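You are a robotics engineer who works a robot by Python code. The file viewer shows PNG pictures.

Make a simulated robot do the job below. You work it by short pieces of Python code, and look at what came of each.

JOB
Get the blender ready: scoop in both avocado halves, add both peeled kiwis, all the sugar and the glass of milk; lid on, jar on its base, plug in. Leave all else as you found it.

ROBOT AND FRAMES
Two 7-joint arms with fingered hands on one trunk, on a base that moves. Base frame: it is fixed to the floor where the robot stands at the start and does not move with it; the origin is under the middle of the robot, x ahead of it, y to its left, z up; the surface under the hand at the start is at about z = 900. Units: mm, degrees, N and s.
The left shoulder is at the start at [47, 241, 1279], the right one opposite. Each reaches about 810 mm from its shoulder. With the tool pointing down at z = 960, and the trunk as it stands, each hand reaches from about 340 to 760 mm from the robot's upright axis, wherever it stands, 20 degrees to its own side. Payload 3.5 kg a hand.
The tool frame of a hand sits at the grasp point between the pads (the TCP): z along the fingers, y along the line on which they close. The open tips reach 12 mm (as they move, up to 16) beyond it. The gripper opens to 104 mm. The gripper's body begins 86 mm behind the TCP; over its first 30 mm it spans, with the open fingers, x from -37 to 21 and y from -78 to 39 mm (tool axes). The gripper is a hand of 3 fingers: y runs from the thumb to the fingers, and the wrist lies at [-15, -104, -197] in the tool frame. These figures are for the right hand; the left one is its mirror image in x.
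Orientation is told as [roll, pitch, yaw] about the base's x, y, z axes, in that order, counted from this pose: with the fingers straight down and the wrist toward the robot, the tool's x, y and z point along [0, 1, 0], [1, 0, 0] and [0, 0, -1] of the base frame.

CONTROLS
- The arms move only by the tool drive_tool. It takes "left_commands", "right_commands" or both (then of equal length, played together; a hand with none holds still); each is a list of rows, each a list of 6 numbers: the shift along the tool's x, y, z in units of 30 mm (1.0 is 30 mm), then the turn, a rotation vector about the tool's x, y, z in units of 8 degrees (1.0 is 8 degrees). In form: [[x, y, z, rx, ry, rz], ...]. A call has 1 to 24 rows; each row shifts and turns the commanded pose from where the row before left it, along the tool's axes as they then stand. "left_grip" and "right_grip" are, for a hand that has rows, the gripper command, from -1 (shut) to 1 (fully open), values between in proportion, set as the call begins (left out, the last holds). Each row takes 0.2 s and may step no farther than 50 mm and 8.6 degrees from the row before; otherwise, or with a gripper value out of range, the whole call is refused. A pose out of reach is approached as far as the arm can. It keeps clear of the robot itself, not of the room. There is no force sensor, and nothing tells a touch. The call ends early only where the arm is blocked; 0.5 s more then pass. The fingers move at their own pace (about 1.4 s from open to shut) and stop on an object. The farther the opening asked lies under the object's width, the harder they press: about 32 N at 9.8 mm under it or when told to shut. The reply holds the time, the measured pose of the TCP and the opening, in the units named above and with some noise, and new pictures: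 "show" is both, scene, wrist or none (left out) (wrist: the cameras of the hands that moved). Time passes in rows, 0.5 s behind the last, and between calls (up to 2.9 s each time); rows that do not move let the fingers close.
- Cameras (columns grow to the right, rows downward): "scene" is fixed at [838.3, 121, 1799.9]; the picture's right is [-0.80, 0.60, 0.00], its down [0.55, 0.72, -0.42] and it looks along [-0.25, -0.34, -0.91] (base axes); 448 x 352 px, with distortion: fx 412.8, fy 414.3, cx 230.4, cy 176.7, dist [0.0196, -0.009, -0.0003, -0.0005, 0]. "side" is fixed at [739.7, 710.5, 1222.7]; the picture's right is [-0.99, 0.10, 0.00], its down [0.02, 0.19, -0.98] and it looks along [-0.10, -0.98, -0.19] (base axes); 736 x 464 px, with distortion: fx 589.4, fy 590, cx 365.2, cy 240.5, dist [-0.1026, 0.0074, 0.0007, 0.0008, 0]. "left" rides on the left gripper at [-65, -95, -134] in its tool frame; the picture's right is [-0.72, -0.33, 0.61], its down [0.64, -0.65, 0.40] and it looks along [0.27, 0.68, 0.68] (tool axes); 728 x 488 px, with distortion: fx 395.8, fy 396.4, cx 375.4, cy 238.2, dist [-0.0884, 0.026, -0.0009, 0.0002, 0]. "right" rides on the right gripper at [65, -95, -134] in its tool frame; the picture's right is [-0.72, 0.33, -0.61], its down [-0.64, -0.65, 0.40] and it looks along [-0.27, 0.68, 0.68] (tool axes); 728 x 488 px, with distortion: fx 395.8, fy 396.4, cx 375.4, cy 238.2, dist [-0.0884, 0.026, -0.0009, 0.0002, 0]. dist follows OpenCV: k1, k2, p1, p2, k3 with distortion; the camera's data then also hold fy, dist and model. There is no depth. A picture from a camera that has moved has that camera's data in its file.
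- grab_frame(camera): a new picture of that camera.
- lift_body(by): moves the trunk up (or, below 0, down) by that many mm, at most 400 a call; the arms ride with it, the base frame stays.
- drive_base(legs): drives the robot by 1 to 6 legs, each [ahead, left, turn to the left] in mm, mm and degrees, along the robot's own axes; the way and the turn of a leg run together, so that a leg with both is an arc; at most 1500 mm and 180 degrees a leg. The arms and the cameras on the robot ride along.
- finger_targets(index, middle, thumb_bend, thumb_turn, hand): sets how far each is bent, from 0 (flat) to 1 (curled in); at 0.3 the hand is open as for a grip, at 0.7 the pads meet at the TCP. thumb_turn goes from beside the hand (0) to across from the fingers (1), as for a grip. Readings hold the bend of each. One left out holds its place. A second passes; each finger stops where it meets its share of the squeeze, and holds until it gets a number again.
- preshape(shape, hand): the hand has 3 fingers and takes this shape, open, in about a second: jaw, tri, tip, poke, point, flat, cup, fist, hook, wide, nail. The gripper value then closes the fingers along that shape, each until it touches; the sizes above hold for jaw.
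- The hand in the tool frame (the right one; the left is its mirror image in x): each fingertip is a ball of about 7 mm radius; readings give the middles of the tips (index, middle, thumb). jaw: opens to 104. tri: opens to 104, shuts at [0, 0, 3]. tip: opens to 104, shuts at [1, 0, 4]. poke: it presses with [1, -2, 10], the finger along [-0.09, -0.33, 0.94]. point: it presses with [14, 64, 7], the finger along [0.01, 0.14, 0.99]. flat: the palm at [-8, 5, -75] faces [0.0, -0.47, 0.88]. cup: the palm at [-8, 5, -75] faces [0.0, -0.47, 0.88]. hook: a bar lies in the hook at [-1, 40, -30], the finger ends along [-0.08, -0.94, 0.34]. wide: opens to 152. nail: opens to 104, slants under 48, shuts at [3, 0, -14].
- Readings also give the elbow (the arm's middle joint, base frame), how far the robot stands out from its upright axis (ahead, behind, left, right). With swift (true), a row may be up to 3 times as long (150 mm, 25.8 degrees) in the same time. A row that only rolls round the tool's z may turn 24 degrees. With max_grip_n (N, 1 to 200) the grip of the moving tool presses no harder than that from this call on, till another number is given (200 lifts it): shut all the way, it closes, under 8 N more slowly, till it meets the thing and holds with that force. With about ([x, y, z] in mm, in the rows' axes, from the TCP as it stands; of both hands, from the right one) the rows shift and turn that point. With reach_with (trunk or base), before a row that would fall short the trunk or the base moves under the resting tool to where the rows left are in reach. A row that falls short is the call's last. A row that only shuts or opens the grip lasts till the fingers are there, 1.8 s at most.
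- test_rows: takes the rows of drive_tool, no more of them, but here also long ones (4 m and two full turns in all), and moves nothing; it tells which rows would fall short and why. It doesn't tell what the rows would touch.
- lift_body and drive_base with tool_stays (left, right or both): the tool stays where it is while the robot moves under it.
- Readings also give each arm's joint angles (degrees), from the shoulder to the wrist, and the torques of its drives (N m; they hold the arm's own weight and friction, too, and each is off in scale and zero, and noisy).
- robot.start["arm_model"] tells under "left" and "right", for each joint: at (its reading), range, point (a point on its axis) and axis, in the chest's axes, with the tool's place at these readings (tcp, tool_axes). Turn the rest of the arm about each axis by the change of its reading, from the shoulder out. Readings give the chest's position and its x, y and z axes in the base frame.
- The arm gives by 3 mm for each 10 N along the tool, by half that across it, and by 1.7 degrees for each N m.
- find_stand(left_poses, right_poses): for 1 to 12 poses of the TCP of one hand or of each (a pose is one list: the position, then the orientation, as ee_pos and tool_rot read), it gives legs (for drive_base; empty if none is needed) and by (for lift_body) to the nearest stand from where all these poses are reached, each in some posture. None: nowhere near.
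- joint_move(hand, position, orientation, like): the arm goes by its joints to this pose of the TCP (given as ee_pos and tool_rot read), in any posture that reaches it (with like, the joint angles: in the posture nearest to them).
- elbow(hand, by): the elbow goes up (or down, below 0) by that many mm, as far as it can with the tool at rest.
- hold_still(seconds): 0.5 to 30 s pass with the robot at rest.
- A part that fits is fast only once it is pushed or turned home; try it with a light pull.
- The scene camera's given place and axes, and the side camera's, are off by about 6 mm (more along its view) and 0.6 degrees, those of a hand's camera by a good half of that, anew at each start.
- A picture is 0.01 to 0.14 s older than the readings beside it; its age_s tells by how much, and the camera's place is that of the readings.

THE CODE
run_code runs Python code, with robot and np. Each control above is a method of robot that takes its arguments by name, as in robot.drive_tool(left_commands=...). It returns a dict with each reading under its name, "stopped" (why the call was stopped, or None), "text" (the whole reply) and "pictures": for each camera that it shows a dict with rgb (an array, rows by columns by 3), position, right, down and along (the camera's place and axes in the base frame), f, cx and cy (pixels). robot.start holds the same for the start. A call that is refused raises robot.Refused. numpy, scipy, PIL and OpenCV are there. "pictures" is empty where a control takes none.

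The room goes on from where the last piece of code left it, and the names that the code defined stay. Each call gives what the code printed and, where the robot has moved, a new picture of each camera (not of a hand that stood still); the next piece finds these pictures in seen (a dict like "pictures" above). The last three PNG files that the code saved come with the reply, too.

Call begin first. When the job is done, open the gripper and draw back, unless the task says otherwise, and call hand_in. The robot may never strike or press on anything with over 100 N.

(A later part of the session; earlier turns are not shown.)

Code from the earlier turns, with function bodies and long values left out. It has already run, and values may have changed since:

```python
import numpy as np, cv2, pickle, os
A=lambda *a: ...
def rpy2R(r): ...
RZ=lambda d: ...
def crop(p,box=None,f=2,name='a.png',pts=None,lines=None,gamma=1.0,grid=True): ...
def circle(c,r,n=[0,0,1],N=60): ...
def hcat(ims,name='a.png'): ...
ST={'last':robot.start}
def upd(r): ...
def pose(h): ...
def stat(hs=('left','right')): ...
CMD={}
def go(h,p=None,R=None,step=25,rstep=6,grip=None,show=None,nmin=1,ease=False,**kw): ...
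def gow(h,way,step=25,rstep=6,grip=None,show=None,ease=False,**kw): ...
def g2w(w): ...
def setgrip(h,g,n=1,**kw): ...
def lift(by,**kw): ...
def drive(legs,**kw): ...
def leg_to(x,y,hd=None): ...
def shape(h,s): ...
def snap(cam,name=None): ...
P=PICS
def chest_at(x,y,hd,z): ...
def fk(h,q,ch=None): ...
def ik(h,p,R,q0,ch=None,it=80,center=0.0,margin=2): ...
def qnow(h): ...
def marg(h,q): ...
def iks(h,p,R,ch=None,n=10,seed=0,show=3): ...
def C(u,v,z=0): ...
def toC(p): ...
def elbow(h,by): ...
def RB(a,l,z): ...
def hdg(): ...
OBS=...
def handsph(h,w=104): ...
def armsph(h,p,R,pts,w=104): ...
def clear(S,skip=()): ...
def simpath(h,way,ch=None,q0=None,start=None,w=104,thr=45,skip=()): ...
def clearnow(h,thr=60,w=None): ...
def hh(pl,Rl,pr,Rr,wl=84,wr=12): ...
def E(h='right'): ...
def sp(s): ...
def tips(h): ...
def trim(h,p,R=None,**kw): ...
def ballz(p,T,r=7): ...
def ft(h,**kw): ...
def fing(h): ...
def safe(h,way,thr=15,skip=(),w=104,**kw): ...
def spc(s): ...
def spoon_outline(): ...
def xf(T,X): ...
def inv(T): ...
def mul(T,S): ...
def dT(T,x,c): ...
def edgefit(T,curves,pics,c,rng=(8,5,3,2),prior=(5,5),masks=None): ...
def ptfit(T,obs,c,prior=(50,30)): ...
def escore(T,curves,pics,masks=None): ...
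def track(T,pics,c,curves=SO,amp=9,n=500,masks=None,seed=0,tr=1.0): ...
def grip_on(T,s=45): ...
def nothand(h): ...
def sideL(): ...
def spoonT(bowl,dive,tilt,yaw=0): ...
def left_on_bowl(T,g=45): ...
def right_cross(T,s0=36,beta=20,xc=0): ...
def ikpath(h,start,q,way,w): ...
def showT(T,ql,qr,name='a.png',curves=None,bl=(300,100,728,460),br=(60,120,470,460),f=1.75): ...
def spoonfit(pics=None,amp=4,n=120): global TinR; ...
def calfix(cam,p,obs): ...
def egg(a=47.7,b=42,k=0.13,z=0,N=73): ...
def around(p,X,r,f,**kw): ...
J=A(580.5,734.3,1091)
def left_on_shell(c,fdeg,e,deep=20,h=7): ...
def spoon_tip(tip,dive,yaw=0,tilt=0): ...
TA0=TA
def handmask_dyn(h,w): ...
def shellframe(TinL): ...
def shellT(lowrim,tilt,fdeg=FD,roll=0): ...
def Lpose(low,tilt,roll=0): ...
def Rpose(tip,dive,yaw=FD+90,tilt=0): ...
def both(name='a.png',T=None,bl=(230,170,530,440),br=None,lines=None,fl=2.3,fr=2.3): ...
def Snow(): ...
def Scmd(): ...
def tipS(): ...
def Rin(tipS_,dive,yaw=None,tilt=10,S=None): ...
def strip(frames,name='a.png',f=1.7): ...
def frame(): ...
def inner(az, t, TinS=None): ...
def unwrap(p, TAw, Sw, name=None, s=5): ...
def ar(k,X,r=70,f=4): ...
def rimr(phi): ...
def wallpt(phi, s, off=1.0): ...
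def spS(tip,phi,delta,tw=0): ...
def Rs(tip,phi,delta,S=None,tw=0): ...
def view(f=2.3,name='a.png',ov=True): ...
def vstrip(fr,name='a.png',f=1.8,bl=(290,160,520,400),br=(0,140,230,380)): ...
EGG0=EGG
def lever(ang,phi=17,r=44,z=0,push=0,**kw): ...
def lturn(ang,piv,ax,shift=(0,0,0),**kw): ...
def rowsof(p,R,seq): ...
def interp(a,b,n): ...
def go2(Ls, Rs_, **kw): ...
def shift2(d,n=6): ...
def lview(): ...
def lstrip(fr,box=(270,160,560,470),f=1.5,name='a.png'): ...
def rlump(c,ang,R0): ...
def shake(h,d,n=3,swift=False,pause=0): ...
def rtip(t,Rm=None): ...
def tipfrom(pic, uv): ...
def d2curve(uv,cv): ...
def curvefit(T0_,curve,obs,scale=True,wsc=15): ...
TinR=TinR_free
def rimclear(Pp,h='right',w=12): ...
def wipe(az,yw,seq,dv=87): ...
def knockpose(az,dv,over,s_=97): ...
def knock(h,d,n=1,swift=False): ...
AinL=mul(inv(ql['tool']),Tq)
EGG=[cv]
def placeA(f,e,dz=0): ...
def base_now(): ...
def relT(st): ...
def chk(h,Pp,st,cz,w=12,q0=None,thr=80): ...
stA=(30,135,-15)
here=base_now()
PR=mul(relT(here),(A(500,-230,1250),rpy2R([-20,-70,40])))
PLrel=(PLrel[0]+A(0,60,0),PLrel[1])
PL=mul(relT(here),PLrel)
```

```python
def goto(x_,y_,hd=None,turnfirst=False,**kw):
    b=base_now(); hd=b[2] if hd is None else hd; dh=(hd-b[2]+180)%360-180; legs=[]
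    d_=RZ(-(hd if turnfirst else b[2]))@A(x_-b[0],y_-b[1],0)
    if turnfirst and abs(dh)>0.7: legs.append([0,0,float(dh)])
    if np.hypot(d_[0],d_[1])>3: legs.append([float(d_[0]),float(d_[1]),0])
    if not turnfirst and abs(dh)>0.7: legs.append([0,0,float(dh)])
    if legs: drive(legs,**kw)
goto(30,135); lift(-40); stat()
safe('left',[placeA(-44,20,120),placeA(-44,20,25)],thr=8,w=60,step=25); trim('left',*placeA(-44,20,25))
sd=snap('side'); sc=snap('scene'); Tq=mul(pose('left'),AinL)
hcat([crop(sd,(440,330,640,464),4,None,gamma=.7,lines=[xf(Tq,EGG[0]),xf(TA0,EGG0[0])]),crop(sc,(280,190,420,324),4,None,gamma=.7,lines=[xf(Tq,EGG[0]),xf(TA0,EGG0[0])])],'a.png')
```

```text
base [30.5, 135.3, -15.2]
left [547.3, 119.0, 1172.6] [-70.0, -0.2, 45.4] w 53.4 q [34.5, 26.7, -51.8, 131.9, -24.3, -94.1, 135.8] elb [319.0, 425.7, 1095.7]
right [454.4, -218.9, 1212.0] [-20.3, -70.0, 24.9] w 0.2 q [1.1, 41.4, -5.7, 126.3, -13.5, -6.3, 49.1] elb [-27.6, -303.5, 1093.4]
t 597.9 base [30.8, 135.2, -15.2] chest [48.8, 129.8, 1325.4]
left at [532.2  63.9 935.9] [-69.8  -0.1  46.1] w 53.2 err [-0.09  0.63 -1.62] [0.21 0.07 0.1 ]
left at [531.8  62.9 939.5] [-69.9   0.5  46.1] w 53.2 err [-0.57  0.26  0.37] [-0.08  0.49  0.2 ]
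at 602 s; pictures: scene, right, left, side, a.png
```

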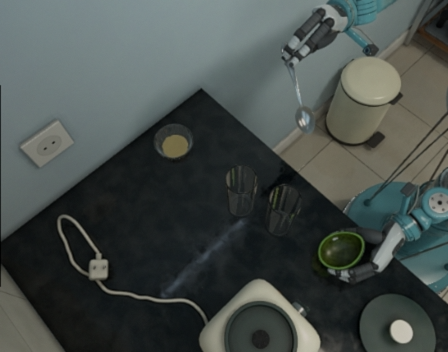

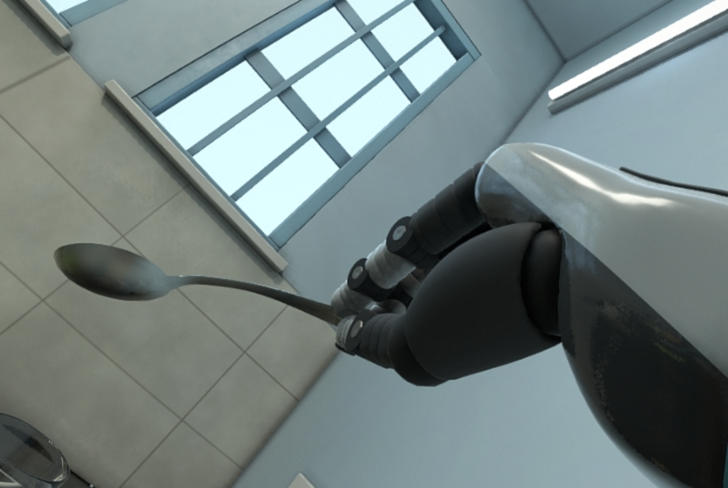

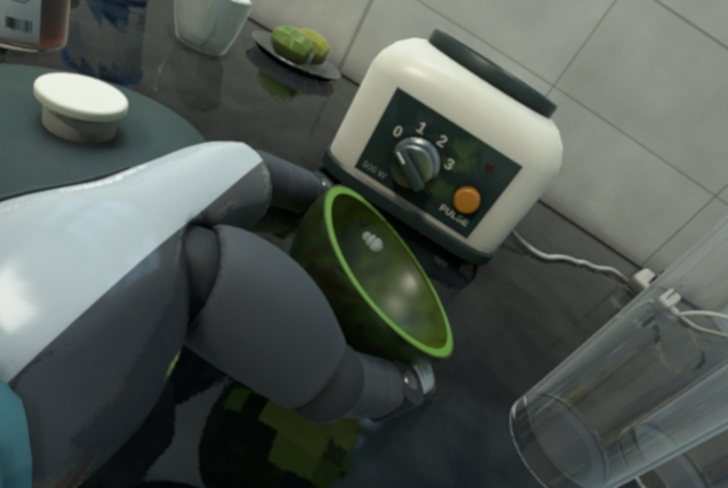

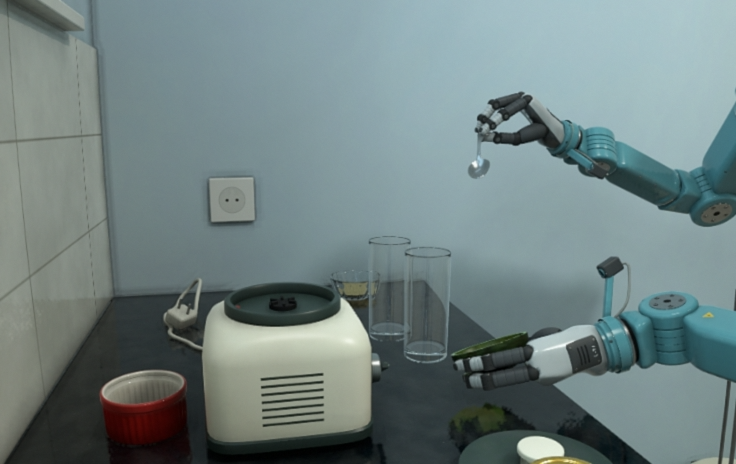

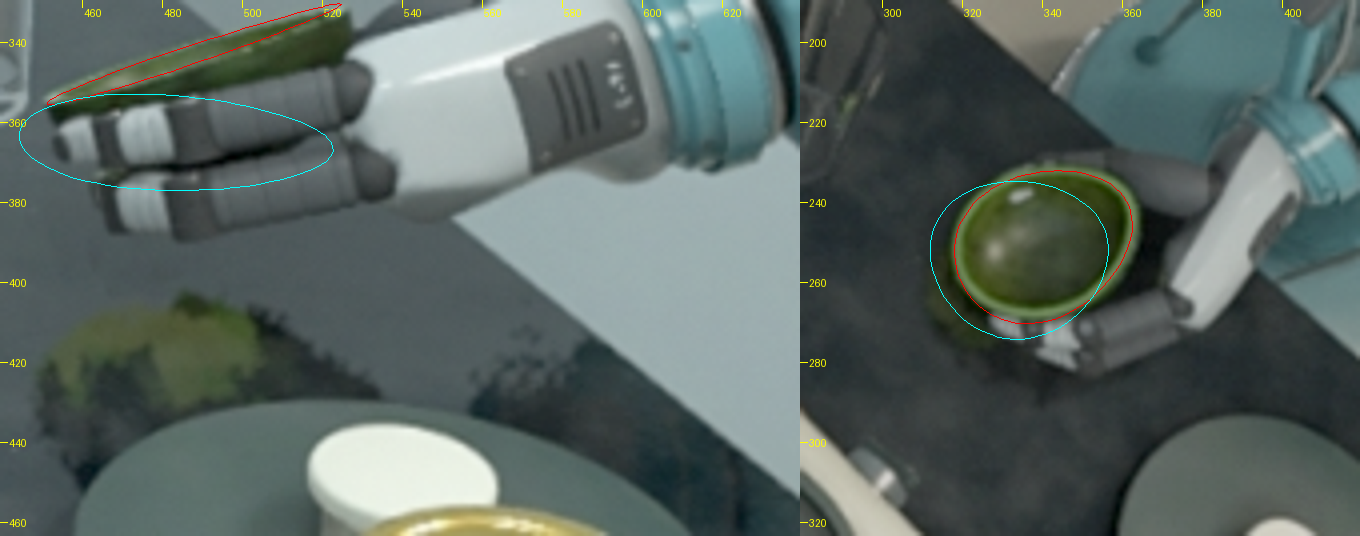

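```python
fvv=A(np.cos(np.radians(-44)),np.sin(np.radians(-44)),0)
p_,R_=CMD['left']; go('left',p_+fvv*14+A(0,0,-20),R_,step=7)
for w_ in (60,68,78,92,104):
    setgrip('left',g2w(w_),n=2,max_grip_n=20)
upd(robot.hold_still(seconds=2))
sd=snap('side'); sc=snap('scene')
hcat([crop(sd,(440,330,640,464),4,None,gamma=.7,lines=[xf(TA0,EGG0[0])]),crop(sc,(280,190,420,324),4,None,gamma=.7,lines=[xf(TA0,EGG0[0])])],'a.png')
```

```text
left at [541.8  53.7 919.2] [-69.9   0.4  46.1] w 53.2 err [-0.64  0.79  0.07] [-0.01  0.42  0.2 ]
left at [541.4  53.8 919.2] [-69.9   0.4  46.1] w 58.0 err [-1.04  0.89  0.07] [-0.01  0.42  0.2 ]
left at [541.4  53.8 919.3] [-69.9   0.4  46.1] w 68.3 err [-1.04  0.89  0.17] [-0.01  0.42  0.2 ]
left at [541.4  53.8 919.3] [-69.9   0.4  46.1] w 76.4 err [-1.04  0.89  0.17] [-0.01  0.42  0.2 ]
left at [541.4  53.8 919.3] [-69.9   0.4  46.1] w 90.5 err [-1.04  0.89  0.17] [-0.01  0.42  0.2 ]
left at [541.4  53.8 919.3] [-69.9   0.4  46.1] w 98.3 err [-1.04  0.89  0.17] [-0.01  0.42  0.2 ]
at 614 s; pictures: scene, left, side, a.png
```

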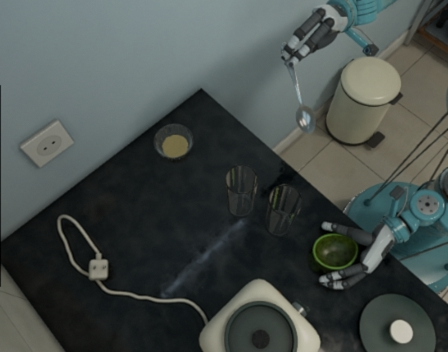

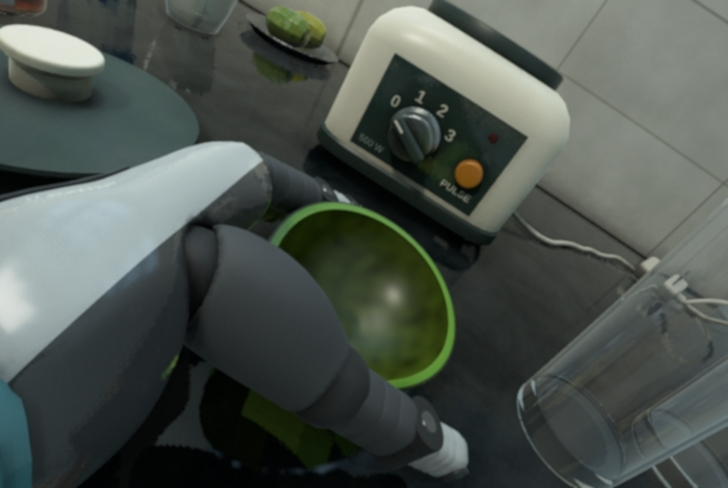

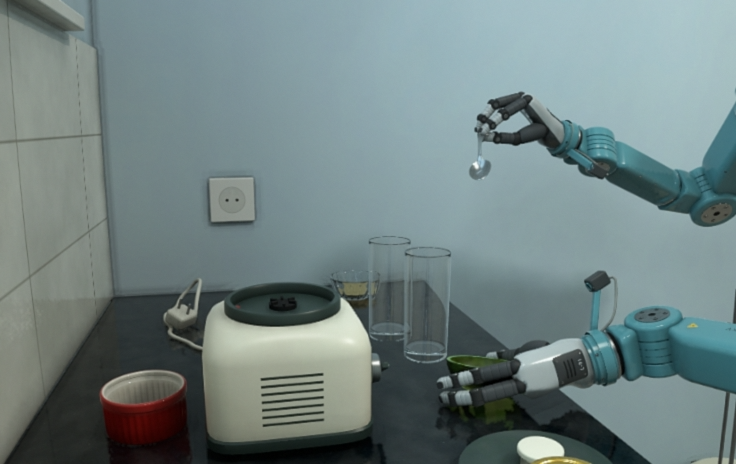

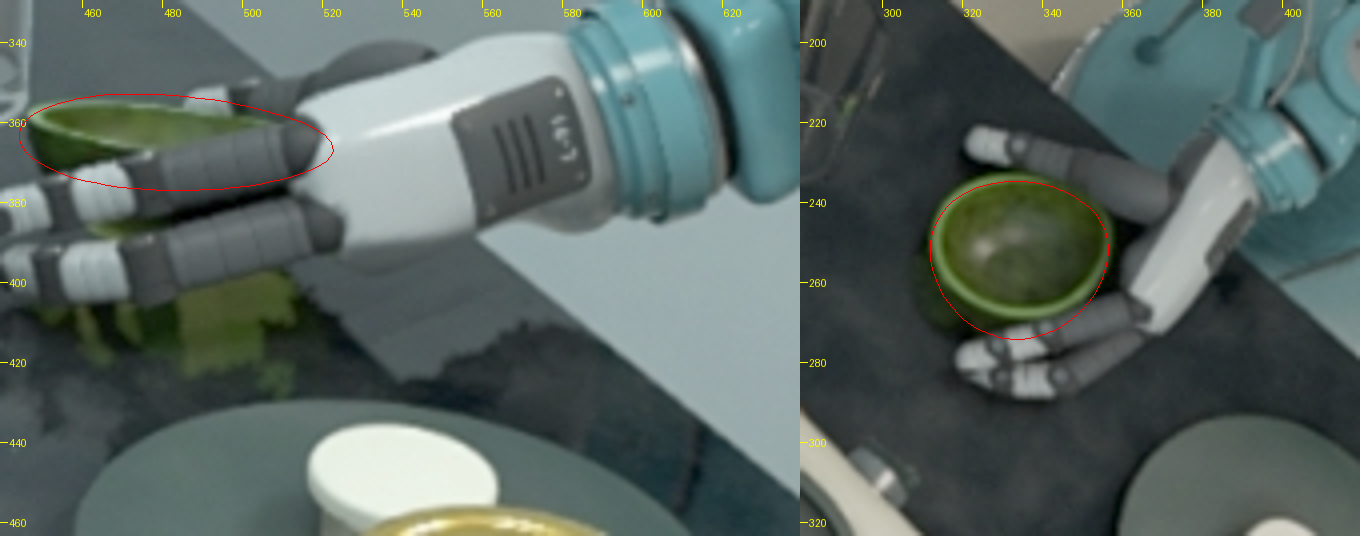

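```python
p_,R_=CMD['left']; gow('left',[(p_-fvv*12+A(0,0,25),R_),(p_-fvv*25+A(0,0,70),R_)],step=10)
safe('left',[(p_-fvv*40+A(0,40,290),R_)],thr=15,w=104,step=30)
sc=snap('scene'); sd=snap('side')
hcat([crop(sd,(420,320,620,454),4,None,gamma=.7,lines=[xf(TA0,EGG0[0])]),crop(sc,(280,190,420,324),4,None,gamma=.7,lines=[xf(TA0,EGG0[0])])],'a.png')
OBS['avoA']=(531,66,48,936)
lift(40); goto(20,720,6.9); stat()
```

```text
left at [522.6  70.8 989.6] [-69.8   0.4  46.1] w 98.2 err [-1.86  0.52  0.47] [0.06 0.5  0.2 ]
left at [ 512.4  121.3 1211.7] [-69.9   0.3  46.1] w 98.2 err [-1.27  0.6   2.57] [0.06 0.36 0.2 ]
base [25.4, 724.7, 7.4]
left [470.3, 896.9, 1249.3] [-70.0, 0.4, 68.8] w 98.2 q [29.1, 16.2, -44.5, 139.0, -29.4, -100.3, 120.7] elb [169.4, 1051.7, 1111.8]
right [549.2, 560.9, 1249.6] [-20.3, -69.9, 47.7] w 0.2 q [1.4, 39.5, -5.2, 125.3, 4.8, -6.2, 30.0] elb [132.1, 305.3, 1130.0]
t 623.6 base [25.4, 724.7, 7.4] chest [35.9, 725.8, 1364.8]
at 624 s; pictures: scene, right, left, side, a.png
```

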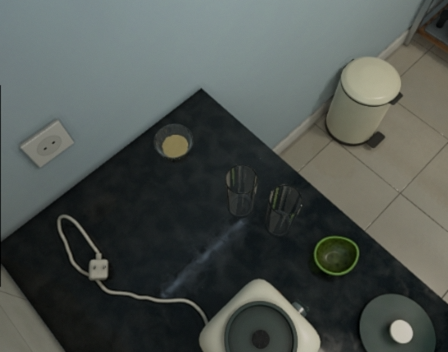

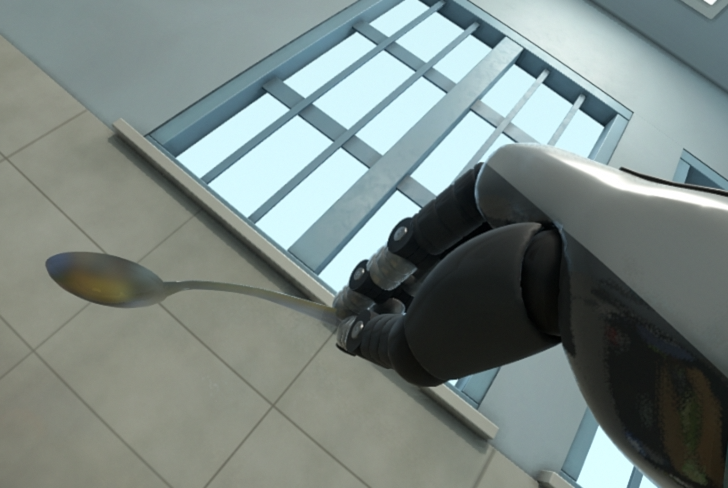

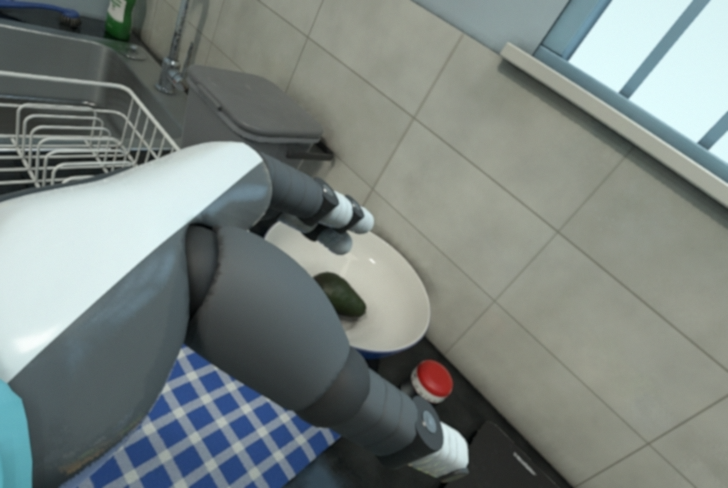

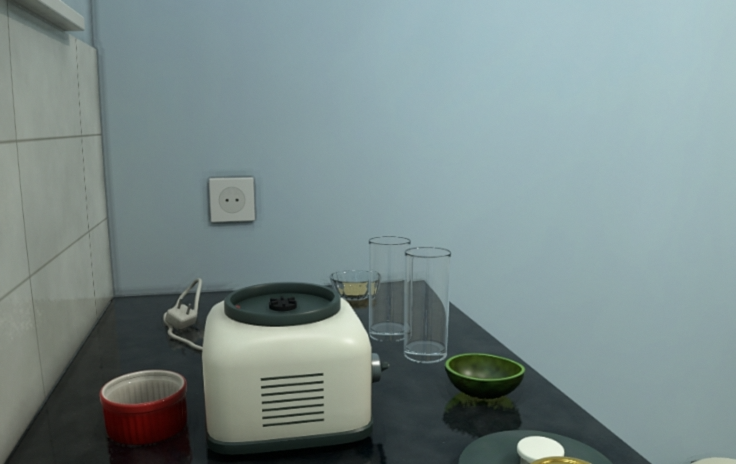

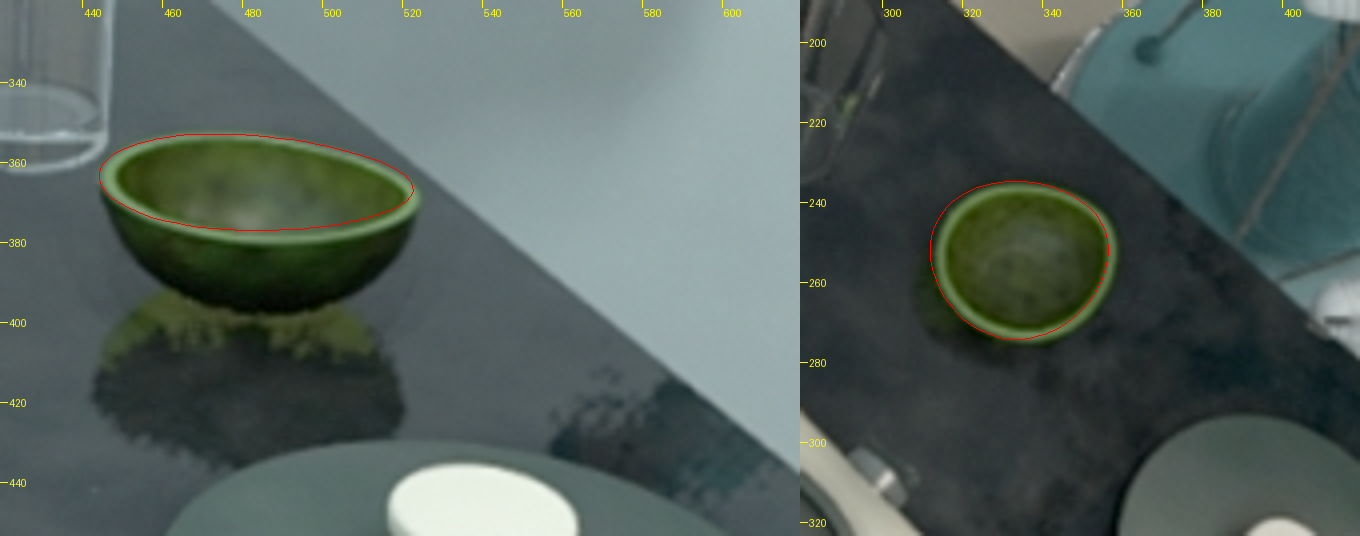

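```python
safe('right',[Rpose((560,620,1180),75,0,0)],thr=20,w=12,step=25)
shape('left','point'); print(ST['last']['left_fingertips'],ST['last']['left_bend'])
def lp(tip,f,e,roll=0):
    Rl=left_on_shell((0,0,0),f,e)[1]@RZ(roll); return A(tip)-Rl@A(-14,64,7),Rl
for f_,e_ in ((-105,25),(-115,25),(-115,40)):
    Pp=lp((588,792,1003),f_,e_); print(f_,e_,chk('left',Pp,base_now(),1365,w=0,thr=40)); print('    tips',np.round(xf(Pp,np.array(ST['last']['left_fingertips']))).tolist())
```

```text
right at [ 558.1  583.8 1311.9] [-63.5 -25.8  93.8] w 0.2 err [ 0.77 -0.44  1.57] [-0.    0.01 -0.11]
[[-13.3, 64.2, -1.2], [9.5, -6.6, -55.4], [-19.3, 31.7, -27.4]] [0.28, 0.98, 1.0, 0.67]
-105 25 ([70, 24, -117, 56, 24, 38, 122], 0.0, {'jar': (13, 'hand8'), 'jarh': (-33, 'hand7')})
    tips [[590.0, 799.0, 1006.0], [537.0, 874.0, 1008.0], [564.0, 828.0, 1022.0]]
-115 25 ([68, 12, -125, 27, 22, 62, 130], 0.0, {'jar': (18, 'hand8'), 'jarh': (-24, 'hand7')})
    tips [[591.0, 799.0, 1006.0], [552.0, 882.0, 1008.0], [571.0, 832.0, 1022.0]]
-115 40 ([86, 15, -145, 54, 40, 42, 115], 0.0, {'jar': (20, 'hand8'), 'jarh': (-24, 'hand7')})
    tips [[591.0, 798.0, 1008.0], [551.0, 879.0, 1025.0], [568.0, 826.0, 1029.0]]
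at 627 s; pictures: scene, right, left, side
```

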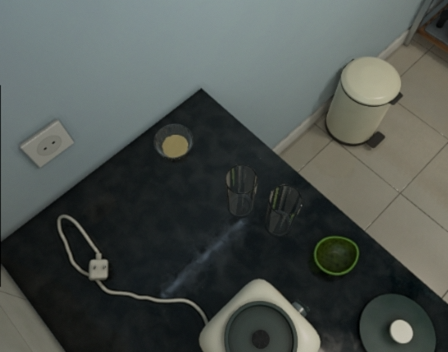

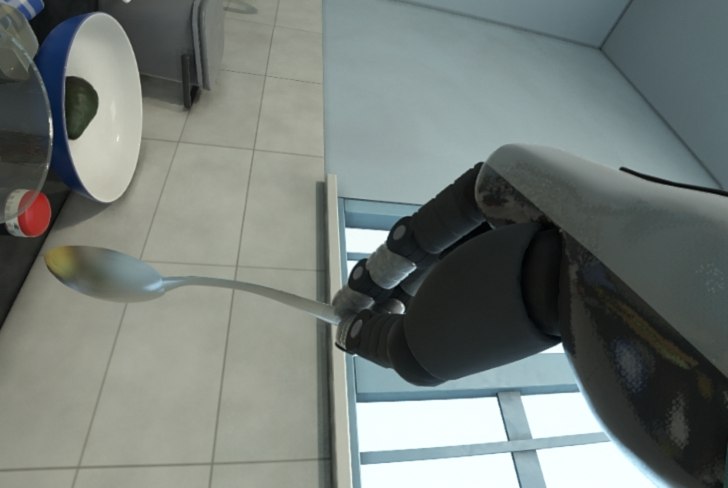

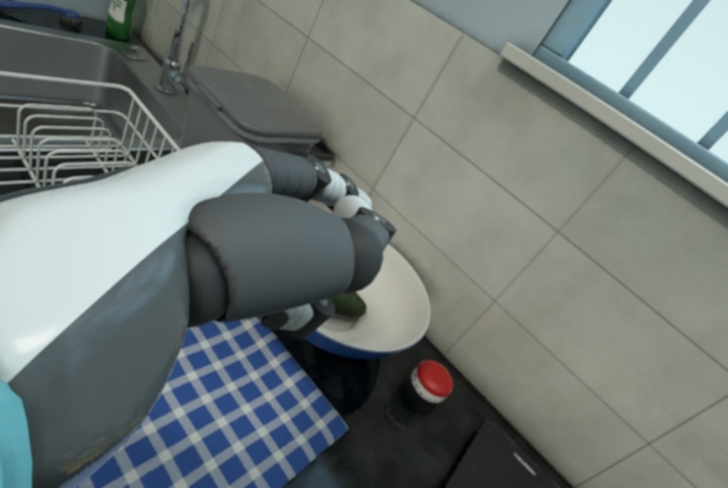

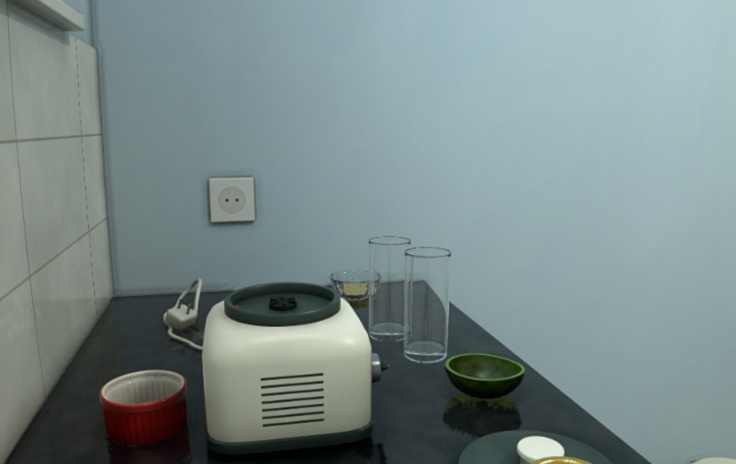

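```python
shape('left','jaw'); print(ST['last']['left_fingertips'])
def lp(tip,f,e,roll=0):
    Rl=left_on_shell((0,0,0),f,e)[1]@RZ(roll); return A(tip)-Rl@A(2,59,10),Rl
for t_ in ((592,850,1010),(590,790,997)): print(chk('left',lp(t_,-95,25),base_now(),1365,w=104,thr=40))
safe('left',[lp((560,900,1180),-75,25),lp((595,870,1060),-95,25),lp((593,845,1005),-95,25)],thr=10,w=104,step=25)
ql=snap('left'); stat()
crop(ql,(250,130,728,488),3,'a.png',gamma=.8,lines=[circle(J,60.7),circle(A(J[0],J[1],917),50),circle(A(J[0],J[1],1000),54)])
```

```text
[[-6.8, 59.8, 2.9], [10.9, 51.1, 3.3], [-1.3, -56.8, 3.8]]
([70, 36, -111, 71, 28, 26, 118], 0.1, {'jarh': (14, 'hand8')})
([65, 30, -104, 71, 27, 18, 115], 0.1, {'jar': (-18, 'hand8'), 'jarh': (-8, 'hand5')})
left at [ 535.   858.8 1013. ] [-65.2  -0.2  -4.9] w 96.2 err [0.06 0.47 1.96] [-0.22 -0.18  0.1 ]
left [535.0, 858.8, 1013.0] [-65.2, -0.2, -4.9] w 96.2 q [38.3, 29.0, -48.8, 67.2, 117.3, -36.9, -7.5] elb [183.9, 1118.7, 1149.9]
right [557.8, 583.6, 1311.6] [-63.4, -25.9, 93.9] w 0.2 q [78.0, 76.0, -75.4, 125.6, 34.6, -10.2, -0.5] elb [217.7, 220.6, 1346.0]
t 632.8 base [25.4, 724.7, 7.4] chest [35.8, 725.5, 1364.5]
at 633 s; pictures: scene, left, side, a.png
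```

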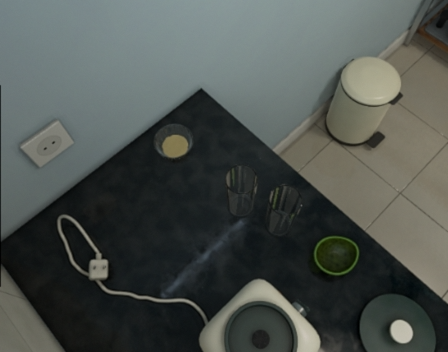

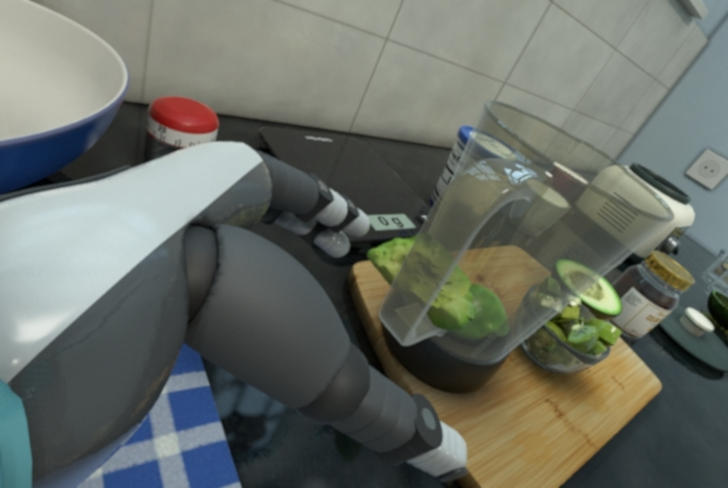

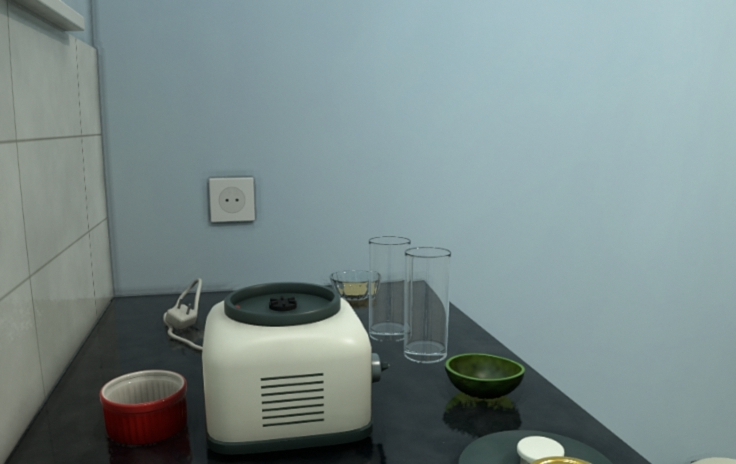

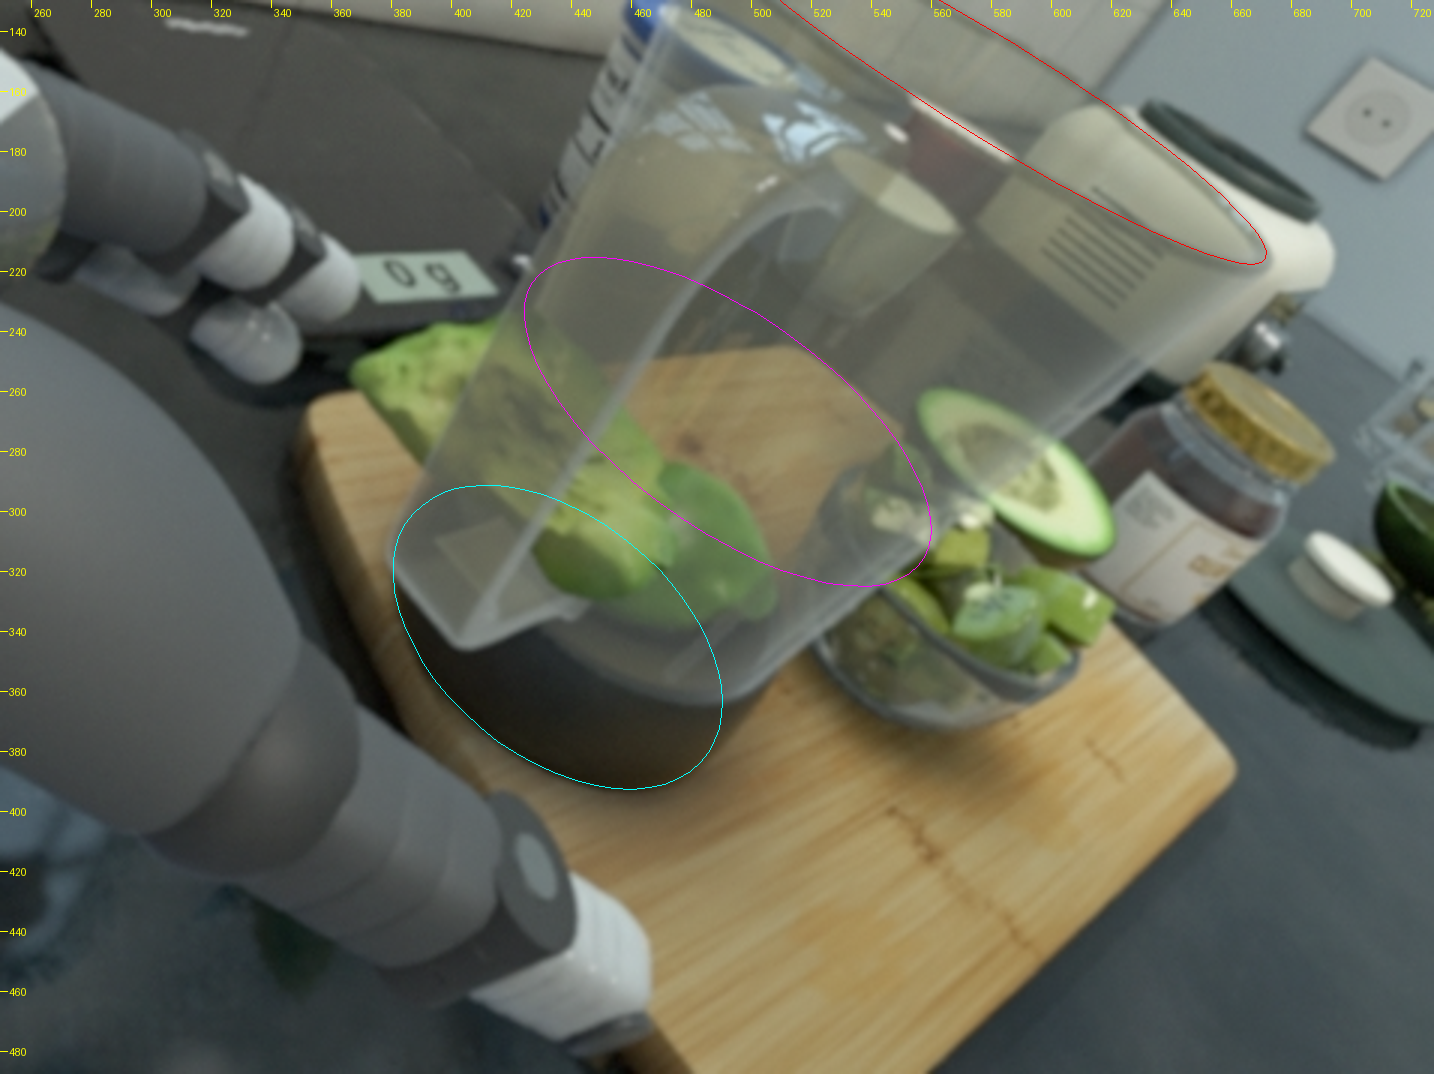

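```python
fr=[]
for y_ in (822,808,800,794):
    go('left',*lp((589,y_,996),-95,25),step=5); fr.append(lview()); print(ST['last']['left_joint torques'],ST['last']['left_fingertips'])
lstrip(fr,box=(290,170,510,390),f=2)
```

```text
left at [ 531.5  836.4 1001.8] [-65.1  -0.1  -4.9] w 96.2 err [ 0.56  1.07 -0.24] [-0.11 -0.09  0.1 ]
[11.74, 1.92, 4.38, 3.93, 0.46, 0.22, -0.08] [[-6.1, 59.2, 2.7], [10.9, 59.3, 4.0], [0.1, -59.4, 2.3]]
left at [ 531.6  821.3 1003.6] [-65.1  -0.1  -5. ] w 96.2 err [ 0.66 -0.03  1.56] [-0.11 -0.09 -0.  ]
[11.8, 1.1, 4.26, 4.06, 0.39, 0.26, -0.05] [[-6.1, 59.2, 2.7], [10.9, 59.3, 4.0], [0.1, -59.4, 2.3]]
left at [ 531.6  814.1 1004.3] [-65.1  -0.1  -4.9] w 96.2 err [0.66 0.77 2.26] [-0.11 -0.09  0.1 ]
[12.09, 1.04, 4.09, 3.98, 0.34, 0.28, -0.04] [[-6.1, 59.2, 2.7], [10.9, 59.3, 4.0], [0.1, -59.4, 2.3]]
left at [ 531.5  807.9 1004.3] [-65.1  -0.1  -4.9] w 96.2 err [0.56 0.57 2.26] [-0.11 -0.09  0.1 ]
[11.6, 0.87, 4.45, 3.8, 0.42, 0.22, -0.12] [[-6.1, 59.2, 2.7], [10.9, 59.3, 4.0], [0.1, -59.4, 2.3]]
at 639 s; pictures: scene, left, side, a.png
```

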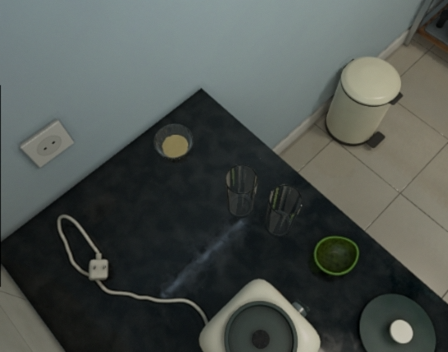

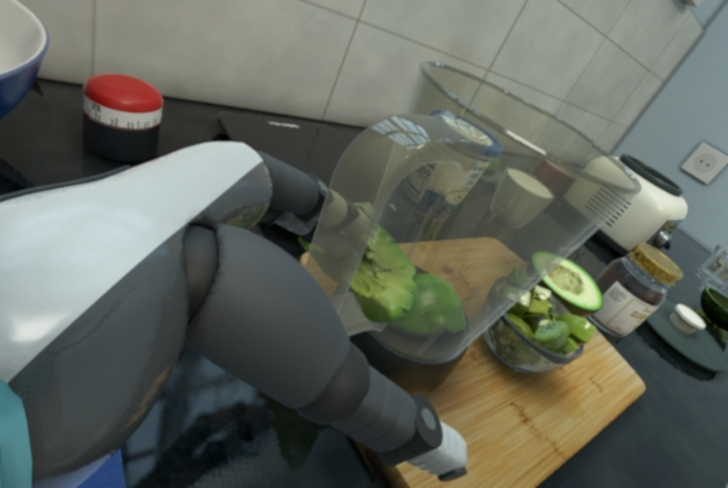

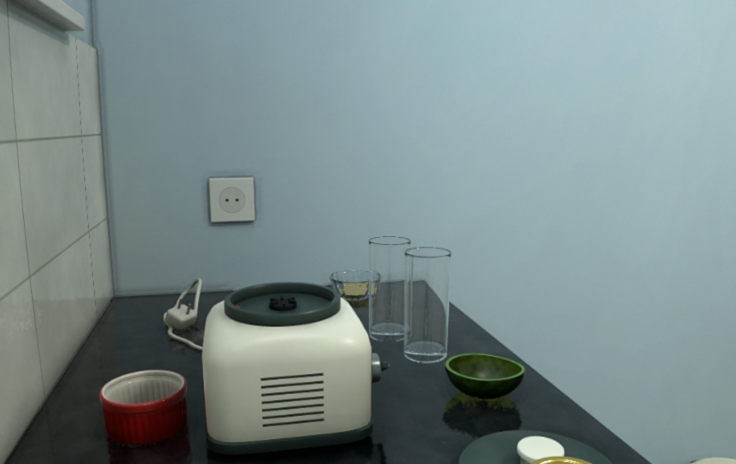

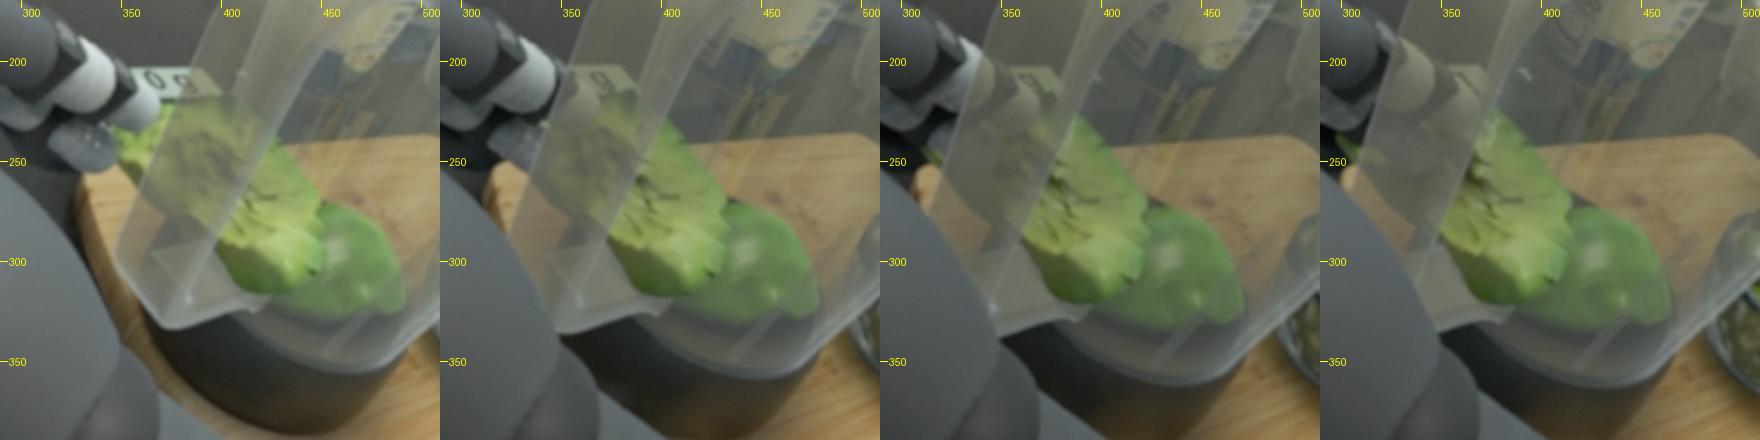

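```python
fr=[]
for t_ in ((586,791,992),(586,788.5,992),(586,786,992)):
    go('left',*lp(t_,-95,25),step=2); fr.append(lview()); print(ST['last']['left_joint torques'],ST['last']['left_fingertips'],np.round(xf(pose('left'),np.array(ST['last']['left_fingertips'][:2]))))
go('left',*lp((593,850,1000),-95,25),step=10); fr.append(lview())
hcat([crop(l,(280,60,660,420),1.2,None,gamma=.8,lines=[circle(J,60.7),circle(A(J[0],J[1],917),50)]) for l in fr],'a.png')
```

```text
left at [ 530.3  806.4 1000.3] [-65.1  -0.2  -4.9] w 96.2 err [2.36 2.07 2.26] [-0.12 -0.19  0.1 ]
[11.42, 0.61, 4.15, 4.24, 0.4, 0.12, -0.13] [[-6.1, 59.2, 2.7], [10.9, 59.3, 4.0], [0.1, -59.4, 2.3]] [[ 589.  796. 1005.]
 [ 590.  802.  989.]]
left at [ 529.8  804.3 1000. ] [-65.2  -0.2  -4.6] w 96.2 err [1.86 2.47 1.96] [-0.22 -0.18  0.4 ]
[10.61, 0.82, 3.36, 4.21, 0.24, 0.0, -0.04] [[-6.1, 59.2, 2.7], [11.3, 60.5, 3.6], [0.1, -59.4, 2.3]] [[ 588.  795. 1005.]
 [ 590.  801.  988.]]
left at [528.2 800.7 999.2] [-65.2  -0.1  -4.6] w 96.2 err [0.26 1.37 1.16] [-0.21 -0.08  0.4 ]
[11.86, -0.31, 3.22, 3.87, 0.31, -0.16, -0.12] [[-6.1, 59.2, 2.7], [11.3, 60.5, 3.6], [0.1, -59.4, 2.3]] [[ 587.  791. 1004.]
 [ 589.  797.  988.]]
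left at [ 535.   864.3 1007.2] [-65.2  -0.2  -4.9] w 96.2 err [0.06 0.97 1.16] [-0.22 -0.18  0.1 ]
at 646 s; pictures: scene, left, side, a.png
```

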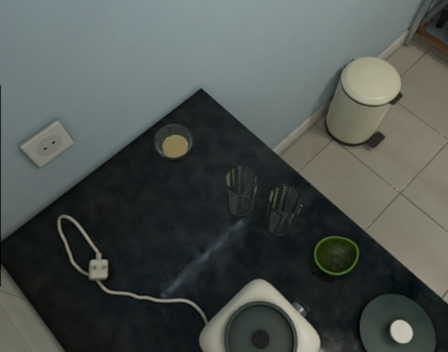

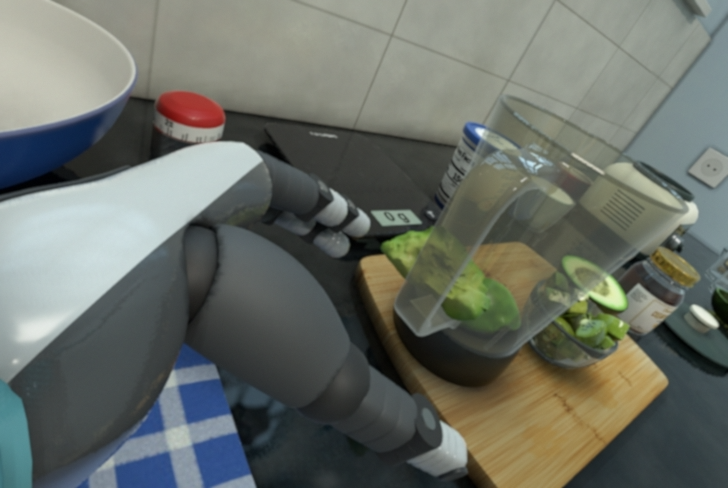

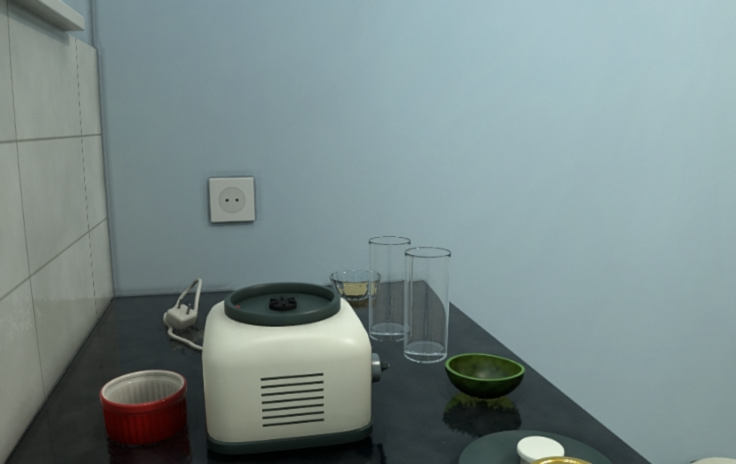

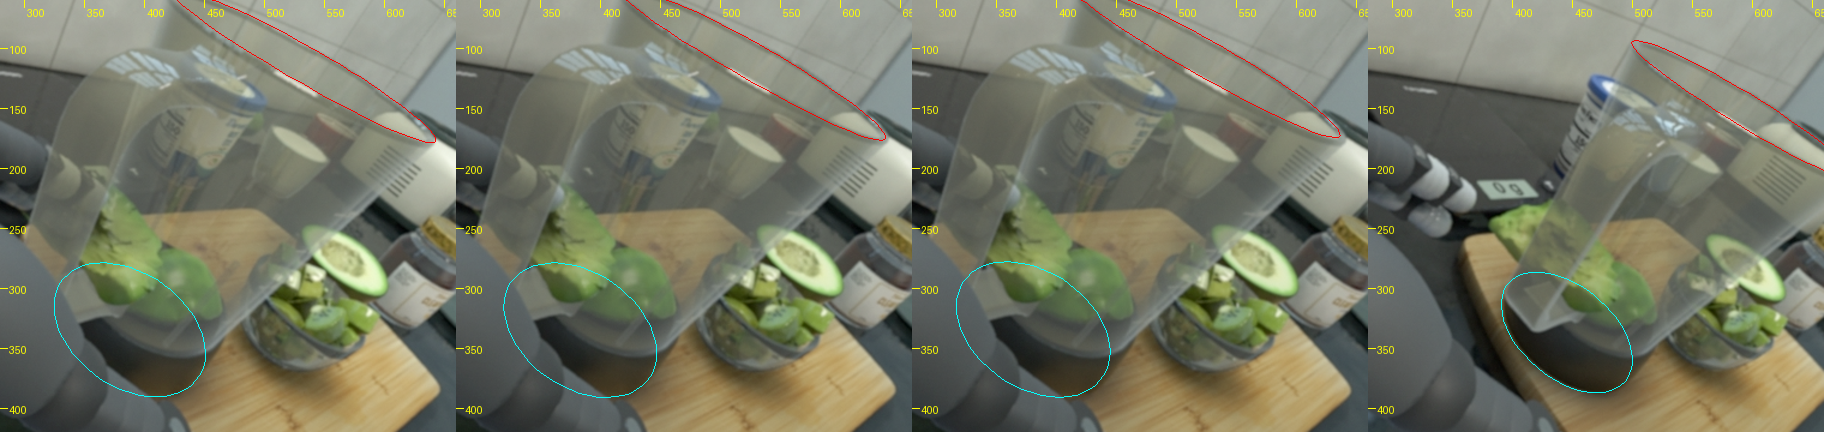

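```python
ft('left',middle=0.9); print(ST['last']['left_fingertips'])
safe('right',[Rpose((560,690,1130),85,10,0)],thr=12,w=12,step=20); upd(robot.hold_still(seconds=1.5))
qr=snap('right'); print(hh(*pose('left'),*pose('right')))
crop(qr,(0,0,364,488),2,'a.png',gamma=.8,lines=[circle(J,60.7)])
```

```text
[[-6.1, 59.2, 2.7], [10.9, 15.9, -0.1], [0.1, -59.4, 2.3]]
right at [ 558.8  677.5 1266.5] [-62.6 -15.9 103.4] w 0.2 err [-0.75  0.36  1.94] [ 0.03  0.2  -0.21]
(283, 'hand12', 'hand6')
at 653 s; pictures: scene, right, left, side, a.png
```

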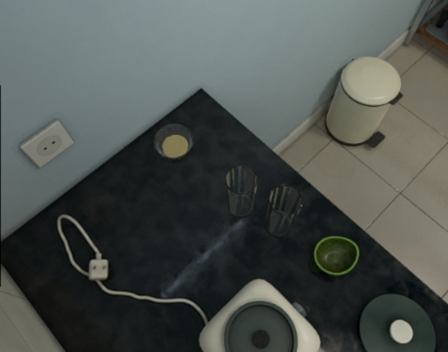

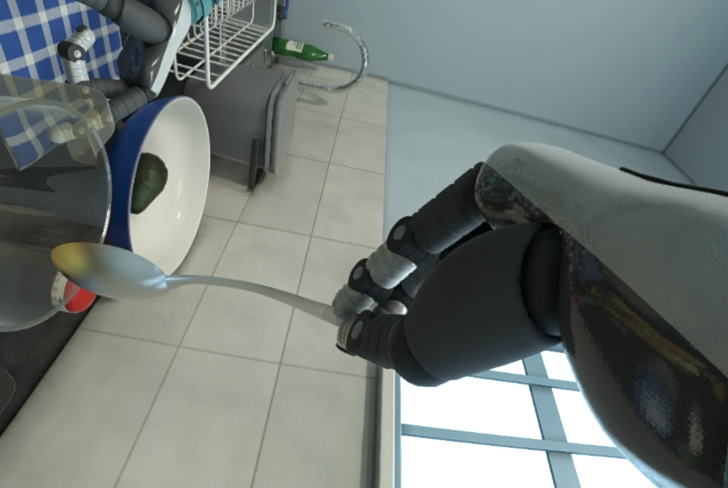

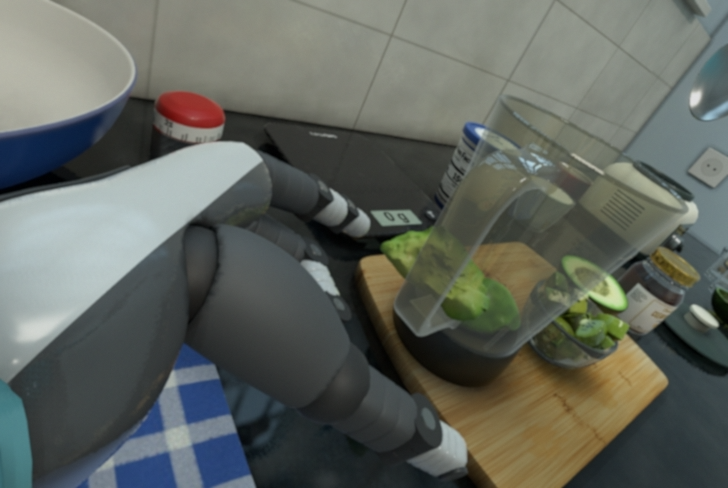

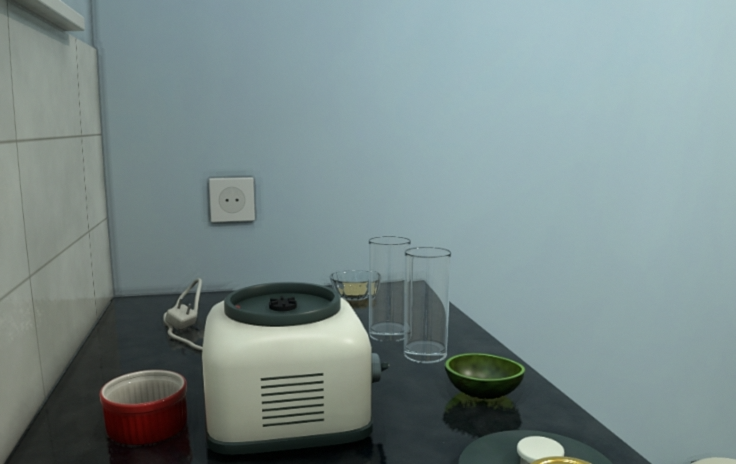

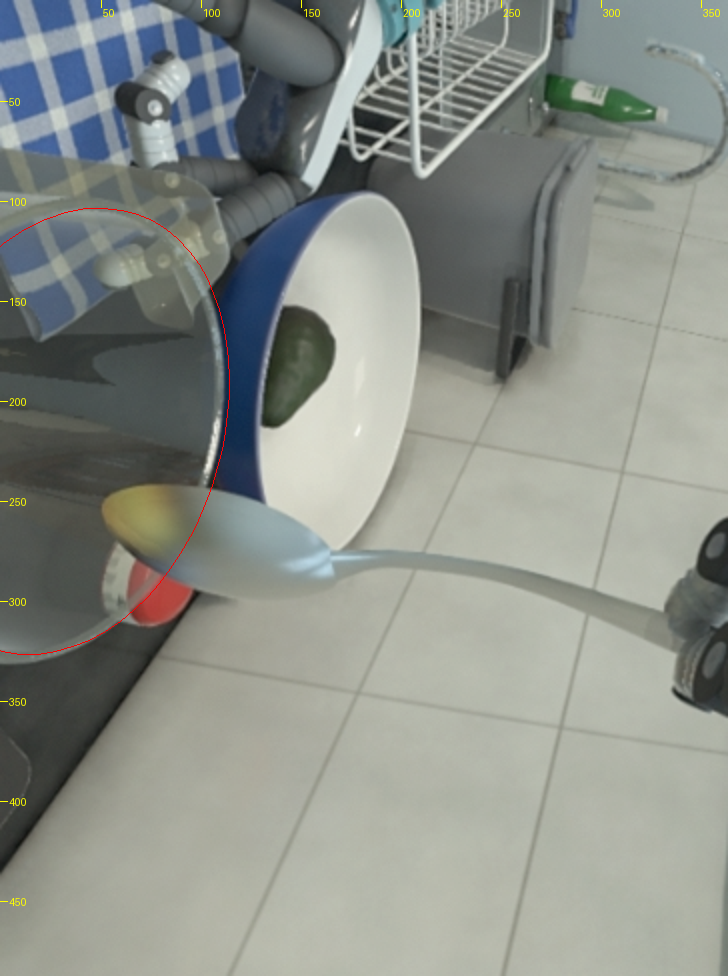

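```python
ft('left',middle=0.05); upd(robot.hold_still(seconds=1.5)); print(ST['last']['left_fingertips'])
safe('right',[Rpose((580,722,1125),85,0,0),Rpose((580,722,1020),85,0,0)],thr=5,w=12,step=20); upd(robot.hold_still(seconds=1.5))
def li(c,f=-100,e=18):
    Rl=left_on_shell((0,0,0),f,e)[1]; return A(c)-Rl@A(-6.1,59.2,2.7),Rl
def gray(p): return cv2.cvtColor(p['rgb'],cv2.COLOR_RGB2GRAY).astype(np.float32)
safe('left',[li((590,840,992))],thr=5,w=104,step=10)
qr=snap('right'); crop(qr,(0,0,364,488),2,'a.png',gamma=.8,lines=[circle(J,60.7)]); P['probe0']=qr
print(chk('left',li((582,794,992)),base_now(),1365,w=104,thr=30))
```

```text
[[-6.1, 59.2, 2.7], [11.1, 69.0, -1.7], [0.1, -59.4, 2.3]]
right at [ 578.5  708.6 1154.9] [-62.8 -15.9  93.6] w 0.2 err [ 1.17 -0.82  0.34] [ 0.08  0.   -0.07]
left at [533.2 855.  987.9] [-71.9  -0.1 -10.2] w 103.3 err [0.73 0.33 0.87] [ 0.08 -0.12 -0.2 ]
([35, 18, -43, 56, 121, -45, -19], 0.0, {'jar': (-19, 'hand8'), 'jarh': (-9, 'hand6')})
at 661 s; pictures: scene, right, left, side, a.png
```

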